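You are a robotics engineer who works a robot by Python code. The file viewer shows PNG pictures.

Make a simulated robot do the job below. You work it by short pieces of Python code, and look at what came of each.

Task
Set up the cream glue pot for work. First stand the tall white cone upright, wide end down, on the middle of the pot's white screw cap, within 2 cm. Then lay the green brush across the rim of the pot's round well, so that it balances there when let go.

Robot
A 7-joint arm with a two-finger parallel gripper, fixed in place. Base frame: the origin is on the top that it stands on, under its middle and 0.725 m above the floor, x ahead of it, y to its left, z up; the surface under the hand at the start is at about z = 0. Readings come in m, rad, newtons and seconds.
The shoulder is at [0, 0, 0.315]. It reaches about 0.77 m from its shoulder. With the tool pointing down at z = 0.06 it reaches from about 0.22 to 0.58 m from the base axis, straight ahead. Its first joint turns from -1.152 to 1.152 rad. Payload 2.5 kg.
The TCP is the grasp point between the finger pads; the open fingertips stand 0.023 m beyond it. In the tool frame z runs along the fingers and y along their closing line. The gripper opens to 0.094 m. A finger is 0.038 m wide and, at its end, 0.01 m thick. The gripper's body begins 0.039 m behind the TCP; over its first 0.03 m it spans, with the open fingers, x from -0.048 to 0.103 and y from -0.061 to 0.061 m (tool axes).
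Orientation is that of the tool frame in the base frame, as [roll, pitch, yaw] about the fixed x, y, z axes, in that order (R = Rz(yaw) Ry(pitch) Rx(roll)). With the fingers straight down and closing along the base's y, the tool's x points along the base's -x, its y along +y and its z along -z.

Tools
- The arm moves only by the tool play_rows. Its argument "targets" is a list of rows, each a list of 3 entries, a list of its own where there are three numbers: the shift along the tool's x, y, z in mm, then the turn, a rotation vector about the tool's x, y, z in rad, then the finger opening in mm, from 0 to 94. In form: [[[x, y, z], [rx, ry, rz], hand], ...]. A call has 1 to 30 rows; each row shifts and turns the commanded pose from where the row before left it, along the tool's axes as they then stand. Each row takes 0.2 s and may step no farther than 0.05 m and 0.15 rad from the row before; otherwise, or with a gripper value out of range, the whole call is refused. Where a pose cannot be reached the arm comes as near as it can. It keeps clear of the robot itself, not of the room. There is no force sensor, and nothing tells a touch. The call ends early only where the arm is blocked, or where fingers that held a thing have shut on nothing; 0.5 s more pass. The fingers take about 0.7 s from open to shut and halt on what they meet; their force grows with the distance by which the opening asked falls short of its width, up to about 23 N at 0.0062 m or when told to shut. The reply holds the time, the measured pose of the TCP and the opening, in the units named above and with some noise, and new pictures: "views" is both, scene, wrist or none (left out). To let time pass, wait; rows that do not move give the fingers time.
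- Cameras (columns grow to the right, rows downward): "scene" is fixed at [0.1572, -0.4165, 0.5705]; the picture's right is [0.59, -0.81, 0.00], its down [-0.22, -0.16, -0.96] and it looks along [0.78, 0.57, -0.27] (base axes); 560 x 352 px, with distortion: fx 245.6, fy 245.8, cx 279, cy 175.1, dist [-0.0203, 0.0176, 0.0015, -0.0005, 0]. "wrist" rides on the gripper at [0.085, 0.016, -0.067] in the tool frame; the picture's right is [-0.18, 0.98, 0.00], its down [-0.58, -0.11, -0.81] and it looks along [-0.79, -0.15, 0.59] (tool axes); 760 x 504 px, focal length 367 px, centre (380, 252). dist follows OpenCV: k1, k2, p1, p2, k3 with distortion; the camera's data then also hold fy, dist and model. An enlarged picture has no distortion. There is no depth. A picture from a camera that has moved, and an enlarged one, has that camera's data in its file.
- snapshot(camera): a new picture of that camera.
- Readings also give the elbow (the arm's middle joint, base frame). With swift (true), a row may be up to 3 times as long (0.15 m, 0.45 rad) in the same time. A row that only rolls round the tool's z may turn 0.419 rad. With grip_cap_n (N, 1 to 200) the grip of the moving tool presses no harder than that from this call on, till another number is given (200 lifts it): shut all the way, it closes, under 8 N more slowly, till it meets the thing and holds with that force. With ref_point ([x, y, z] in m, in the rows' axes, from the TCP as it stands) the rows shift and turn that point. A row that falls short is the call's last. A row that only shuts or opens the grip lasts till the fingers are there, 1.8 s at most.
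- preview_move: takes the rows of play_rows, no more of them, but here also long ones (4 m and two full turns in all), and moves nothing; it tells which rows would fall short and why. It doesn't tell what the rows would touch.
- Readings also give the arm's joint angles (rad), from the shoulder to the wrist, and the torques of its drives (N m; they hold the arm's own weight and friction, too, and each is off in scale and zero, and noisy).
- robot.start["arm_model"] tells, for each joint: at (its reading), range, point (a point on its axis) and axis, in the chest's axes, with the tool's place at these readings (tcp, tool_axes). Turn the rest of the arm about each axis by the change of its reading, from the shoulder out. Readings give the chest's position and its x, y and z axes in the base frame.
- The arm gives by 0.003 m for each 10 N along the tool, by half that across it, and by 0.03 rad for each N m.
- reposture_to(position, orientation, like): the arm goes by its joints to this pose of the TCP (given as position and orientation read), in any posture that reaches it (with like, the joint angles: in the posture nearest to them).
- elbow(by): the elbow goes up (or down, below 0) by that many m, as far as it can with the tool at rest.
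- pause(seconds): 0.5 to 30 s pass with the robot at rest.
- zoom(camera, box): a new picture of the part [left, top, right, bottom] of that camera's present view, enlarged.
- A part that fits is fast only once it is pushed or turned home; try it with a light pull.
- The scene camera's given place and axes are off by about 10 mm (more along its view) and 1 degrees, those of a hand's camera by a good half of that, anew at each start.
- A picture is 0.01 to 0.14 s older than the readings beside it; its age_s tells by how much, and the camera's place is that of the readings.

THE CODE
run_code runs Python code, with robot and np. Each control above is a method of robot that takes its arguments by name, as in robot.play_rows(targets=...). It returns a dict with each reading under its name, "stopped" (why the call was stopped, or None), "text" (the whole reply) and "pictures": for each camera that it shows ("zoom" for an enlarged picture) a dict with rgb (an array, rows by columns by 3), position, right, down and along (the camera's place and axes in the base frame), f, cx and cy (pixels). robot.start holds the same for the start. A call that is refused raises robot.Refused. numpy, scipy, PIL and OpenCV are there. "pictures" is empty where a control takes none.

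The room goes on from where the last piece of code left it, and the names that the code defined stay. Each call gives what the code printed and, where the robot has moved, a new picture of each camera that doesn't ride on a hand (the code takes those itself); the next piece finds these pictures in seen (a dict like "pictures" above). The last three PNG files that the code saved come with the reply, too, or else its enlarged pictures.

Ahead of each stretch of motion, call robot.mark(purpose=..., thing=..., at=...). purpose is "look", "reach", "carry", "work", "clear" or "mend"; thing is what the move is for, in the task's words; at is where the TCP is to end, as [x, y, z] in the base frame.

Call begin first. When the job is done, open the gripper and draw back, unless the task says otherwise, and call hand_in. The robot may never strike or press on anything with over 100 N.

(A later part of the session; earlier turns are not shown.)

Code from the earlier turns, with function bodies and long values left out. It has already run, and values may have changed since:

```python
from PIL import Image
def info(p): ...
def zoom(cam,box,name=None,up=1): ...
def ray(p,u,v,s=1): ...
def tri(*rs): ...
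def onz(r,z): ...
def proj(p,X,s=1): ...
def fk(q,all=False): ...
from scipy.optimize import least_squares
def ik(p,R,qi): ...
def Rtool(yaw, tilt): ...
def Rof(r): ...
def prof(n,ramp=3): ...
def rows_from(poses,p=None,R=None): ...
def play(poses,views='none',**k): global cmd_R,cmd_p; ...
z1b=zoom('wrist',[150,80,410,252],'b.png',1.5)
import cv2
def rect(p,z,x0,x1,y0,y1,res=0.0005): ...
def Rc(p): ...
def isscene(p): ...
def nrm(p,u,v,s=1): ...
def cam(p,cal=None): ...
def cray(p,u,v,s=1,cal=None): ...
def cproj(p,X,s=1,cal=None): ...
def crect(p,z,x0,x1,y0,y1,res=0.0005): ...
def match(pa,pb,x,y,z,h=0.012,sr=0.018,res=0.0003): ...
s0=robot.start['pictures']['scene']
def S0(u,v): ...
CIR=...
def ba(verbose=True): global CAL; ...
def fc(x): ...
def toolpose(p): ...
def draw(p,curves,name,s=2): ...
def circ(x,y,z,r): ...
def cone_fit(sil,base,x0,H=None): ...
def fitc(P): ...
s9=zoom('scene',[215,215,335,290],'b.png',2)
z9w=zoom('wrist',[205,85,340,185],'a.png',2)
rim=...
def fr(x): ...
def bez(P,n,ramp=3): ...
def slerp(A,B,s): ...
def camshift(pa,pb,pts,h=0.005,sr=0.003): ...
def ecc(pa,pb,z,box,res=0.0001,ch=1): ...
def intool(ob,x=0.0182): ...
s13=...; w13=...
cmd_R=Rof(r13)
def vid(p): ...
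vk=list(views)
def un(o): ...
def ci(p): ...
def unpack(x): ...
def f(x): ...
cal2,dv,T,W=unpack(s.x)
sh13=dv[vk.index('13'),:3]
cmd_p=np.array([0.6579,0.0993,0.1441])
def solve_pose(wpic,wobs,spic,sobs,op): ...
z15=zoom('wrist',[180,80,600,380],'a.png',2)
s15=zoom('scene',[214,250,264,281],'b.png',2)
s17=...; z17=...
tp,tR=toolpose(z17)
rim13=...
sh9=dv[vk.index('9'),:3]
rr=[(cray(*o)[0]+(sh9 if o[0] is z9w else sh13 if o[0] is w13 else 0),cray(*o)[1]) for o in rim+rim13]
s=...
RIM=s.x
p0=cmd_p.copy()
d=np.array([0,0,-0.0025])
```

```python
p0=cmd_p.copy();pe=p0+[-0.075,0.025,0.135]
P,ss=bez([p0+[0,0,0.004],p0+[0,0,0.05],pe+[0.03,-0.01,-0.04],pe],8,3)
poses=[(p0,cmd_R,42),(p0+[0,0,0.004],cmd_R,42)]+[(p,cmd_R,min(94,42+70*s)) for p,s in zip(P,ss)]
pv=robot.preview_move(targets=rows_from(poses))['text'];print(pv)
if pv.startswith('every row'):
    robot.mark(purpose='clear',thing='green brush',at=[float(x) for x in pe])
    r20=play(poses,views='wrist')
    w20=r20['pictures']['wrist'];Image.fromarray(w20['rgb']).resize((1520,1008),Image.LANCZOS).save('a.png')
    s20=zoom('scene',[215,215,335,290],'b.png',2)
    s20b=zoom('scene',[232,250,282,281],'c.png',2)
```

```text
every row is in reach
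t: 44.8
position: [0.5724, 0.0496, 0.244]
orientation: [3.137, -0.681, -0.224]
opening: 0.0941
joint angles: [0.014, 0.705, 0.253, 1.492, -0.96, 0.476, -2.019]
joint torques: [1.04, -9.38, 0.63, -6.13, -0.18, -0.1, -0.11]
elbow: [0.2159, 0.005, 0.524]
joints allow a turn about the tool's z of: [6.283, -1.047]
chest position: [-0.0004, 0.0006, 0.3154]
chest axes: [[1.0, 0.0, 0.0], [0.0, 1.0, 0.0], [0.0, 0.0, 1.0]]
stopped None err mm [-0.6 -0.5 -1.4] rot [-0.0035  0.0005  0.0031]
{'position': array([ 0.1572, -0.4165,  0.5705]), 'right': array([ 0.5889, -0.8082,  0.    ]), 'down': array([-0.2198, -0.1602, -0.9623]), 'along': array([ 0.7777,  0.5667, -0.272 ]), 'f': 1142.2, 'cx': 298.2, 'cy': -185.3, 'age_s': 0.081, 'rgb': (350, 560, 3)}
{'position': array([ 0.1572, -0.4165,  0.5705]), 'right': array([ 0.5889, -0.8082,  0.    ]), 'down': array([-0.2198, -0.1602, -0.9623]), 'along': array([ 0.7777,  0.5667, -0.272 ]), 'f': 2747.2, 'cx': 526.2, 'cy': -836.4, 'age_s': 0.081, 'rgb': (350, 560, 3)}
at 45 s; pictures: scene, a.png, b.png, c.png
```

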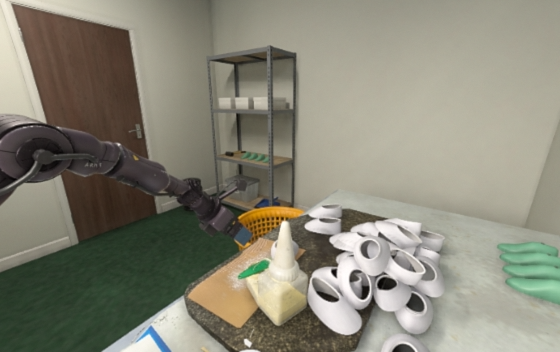

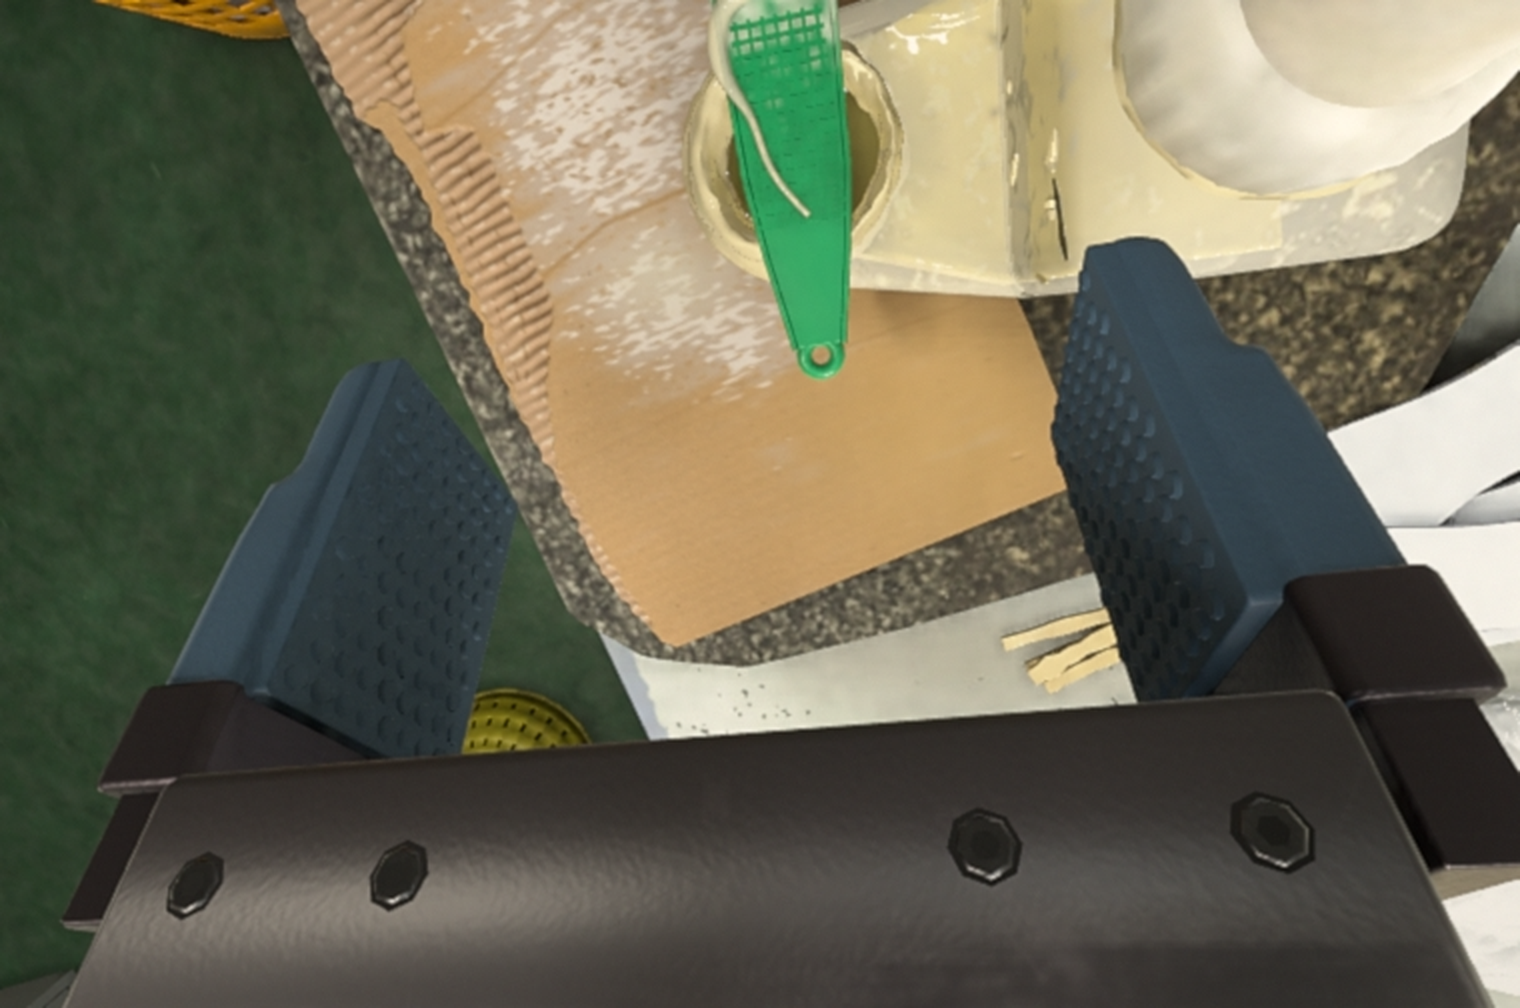

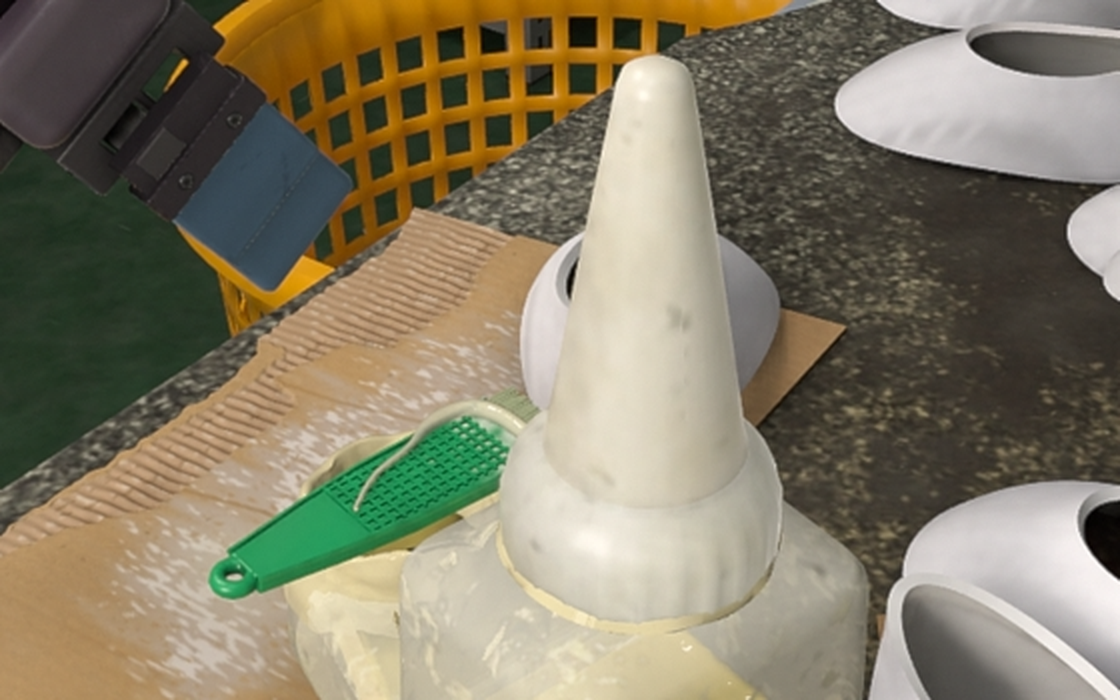

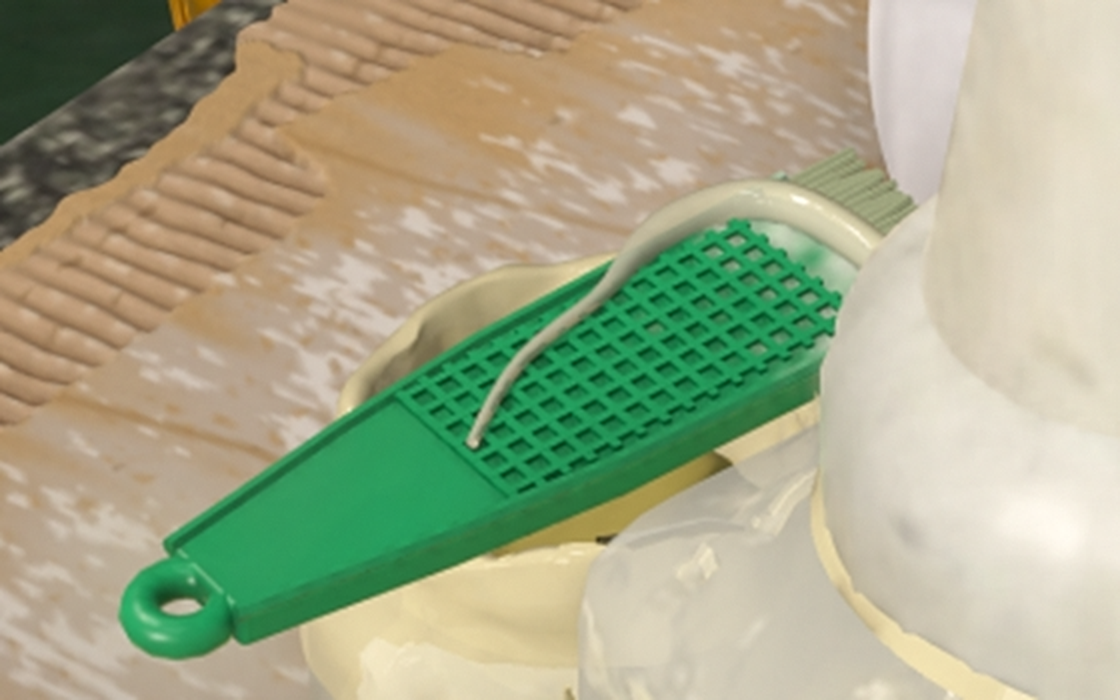

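```python
robot.pause(seconds=2)
s21=zoom('scene',[215,215,335,290],'a.png',2)
def shift(a,b,box):
    l,t,r,bt=box;A=a['rgb'][t:bt,l:r].mean(2).astype(np.float32);Bm=b['rgb'][t:bt,l:r].mean(2).astype(np.float32)
    return cv2.findTransformECC(A,Bm,np.eye(2,3,dtype=np.float32),cv2.MOTION_TRANSLATION)[1][:,2].round(2)
print('cone',shift(s20,s21,(295,20,360,110)),'brush',shift(s20,s21,(100,200,250,305)),'pot',shift(s9,s21,(380,260,450,340)))
sil=[(s20,u,v,2) for u,v in [(613,90),(599,155),(583,232),(566,325),(550,405),(694,90),(716,230),(729,320),(742,410)]]
base=[(s20,u,v,2) for u,v in [(546,446),(580,490),(645,507),(710,494),(746,451)]]+[(w20,u,v,2) for u,v in [(1241,5),(1262,55),(1310,92),(1370,107),(1440,95)]]
cone_fit(sil,base,[.62,-.09,.172,0,0,.029,.165])
print(fitc(np.array([onz(cray(*o),0.1795) for o in CIR['cap'][1]]))[0])
se=robot.snapshot(camera='scene')['pictures']['scene']
Image.fromarray(np.vstack([s0['rgb'][176:],se['rgb'][176:]])).resize((1400,880),Image.LANCZOS).save('b.png')
```

```text
{'position': array([ 0.1572, -0.4165,  0.5705]), 'right': array([ 0.5889, -0.8082,  0.    ]), 'down': array([-0.2198, -0.1602, -0.9623]), 'along': array([ 0.7777,  0.5667, -0.272 ]), 'f': 1142.2, 'cx': 298.2, 'cy': -185.3, 'age_s': 0.072, 'rgb': (350, 560, 3)}
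cone [-0.   -0.03] brush [ 0.01 -0.01] pot [-0.   -0.05]
[ 0.6171 -0.094   0.1709  0.0079 -0.0144  0.0289  0.1596] [-0.3  0.1  0.4  0.   0.1 -0.1  0.2  0.  -0.1 -0.4  0.   0.1  0.1 -0.2
  0.3  0.2 -0.5 -0.3  0.4]
[ 0.6178 -0.092   0.023 ]
at 47 s; pictures: scene, a.png, b.png
```

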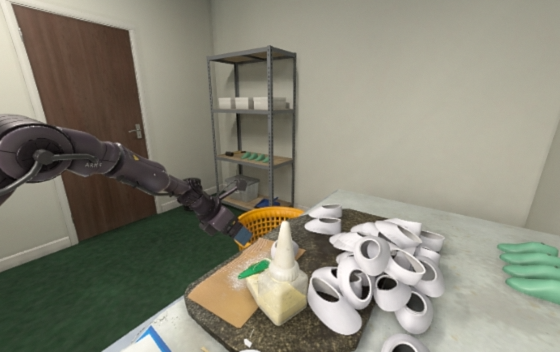

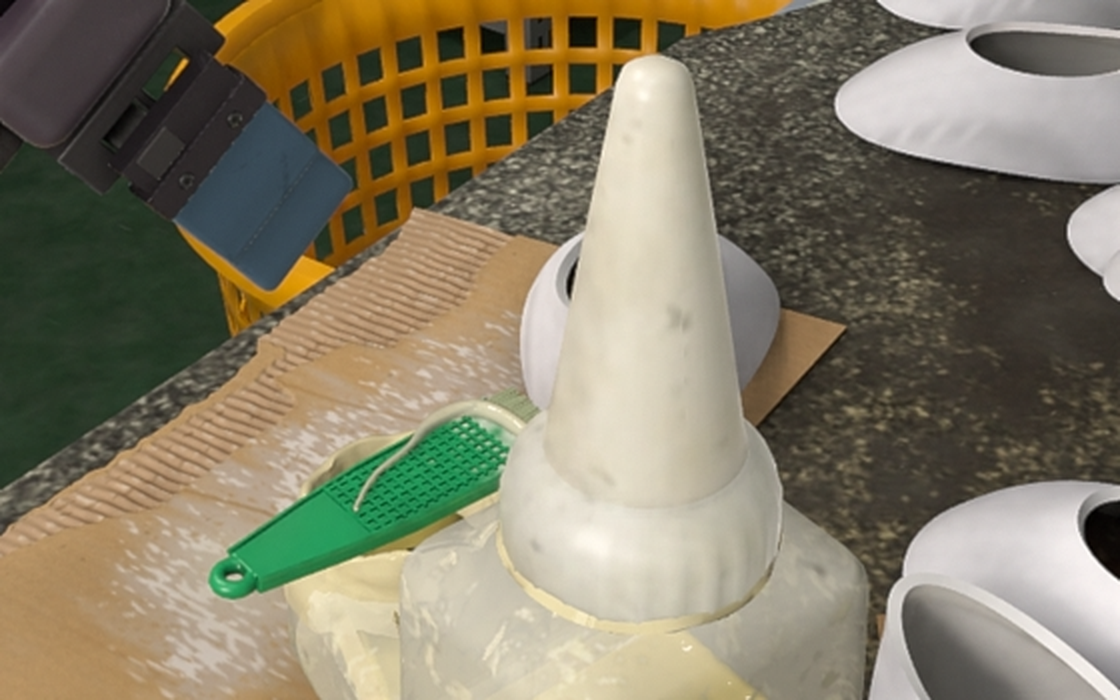

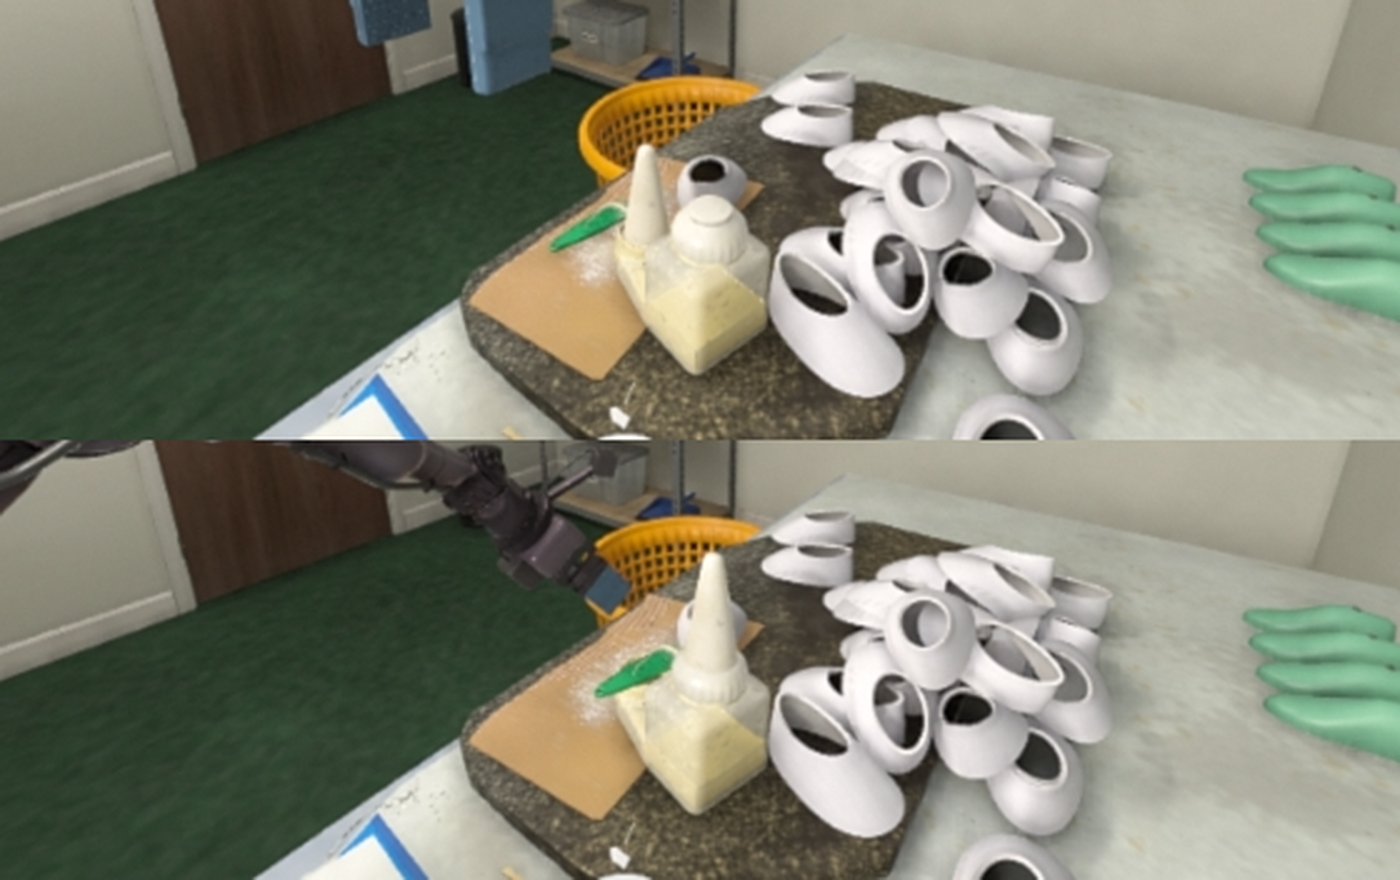

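Request:
hand_in()

```text
Handed in.
```

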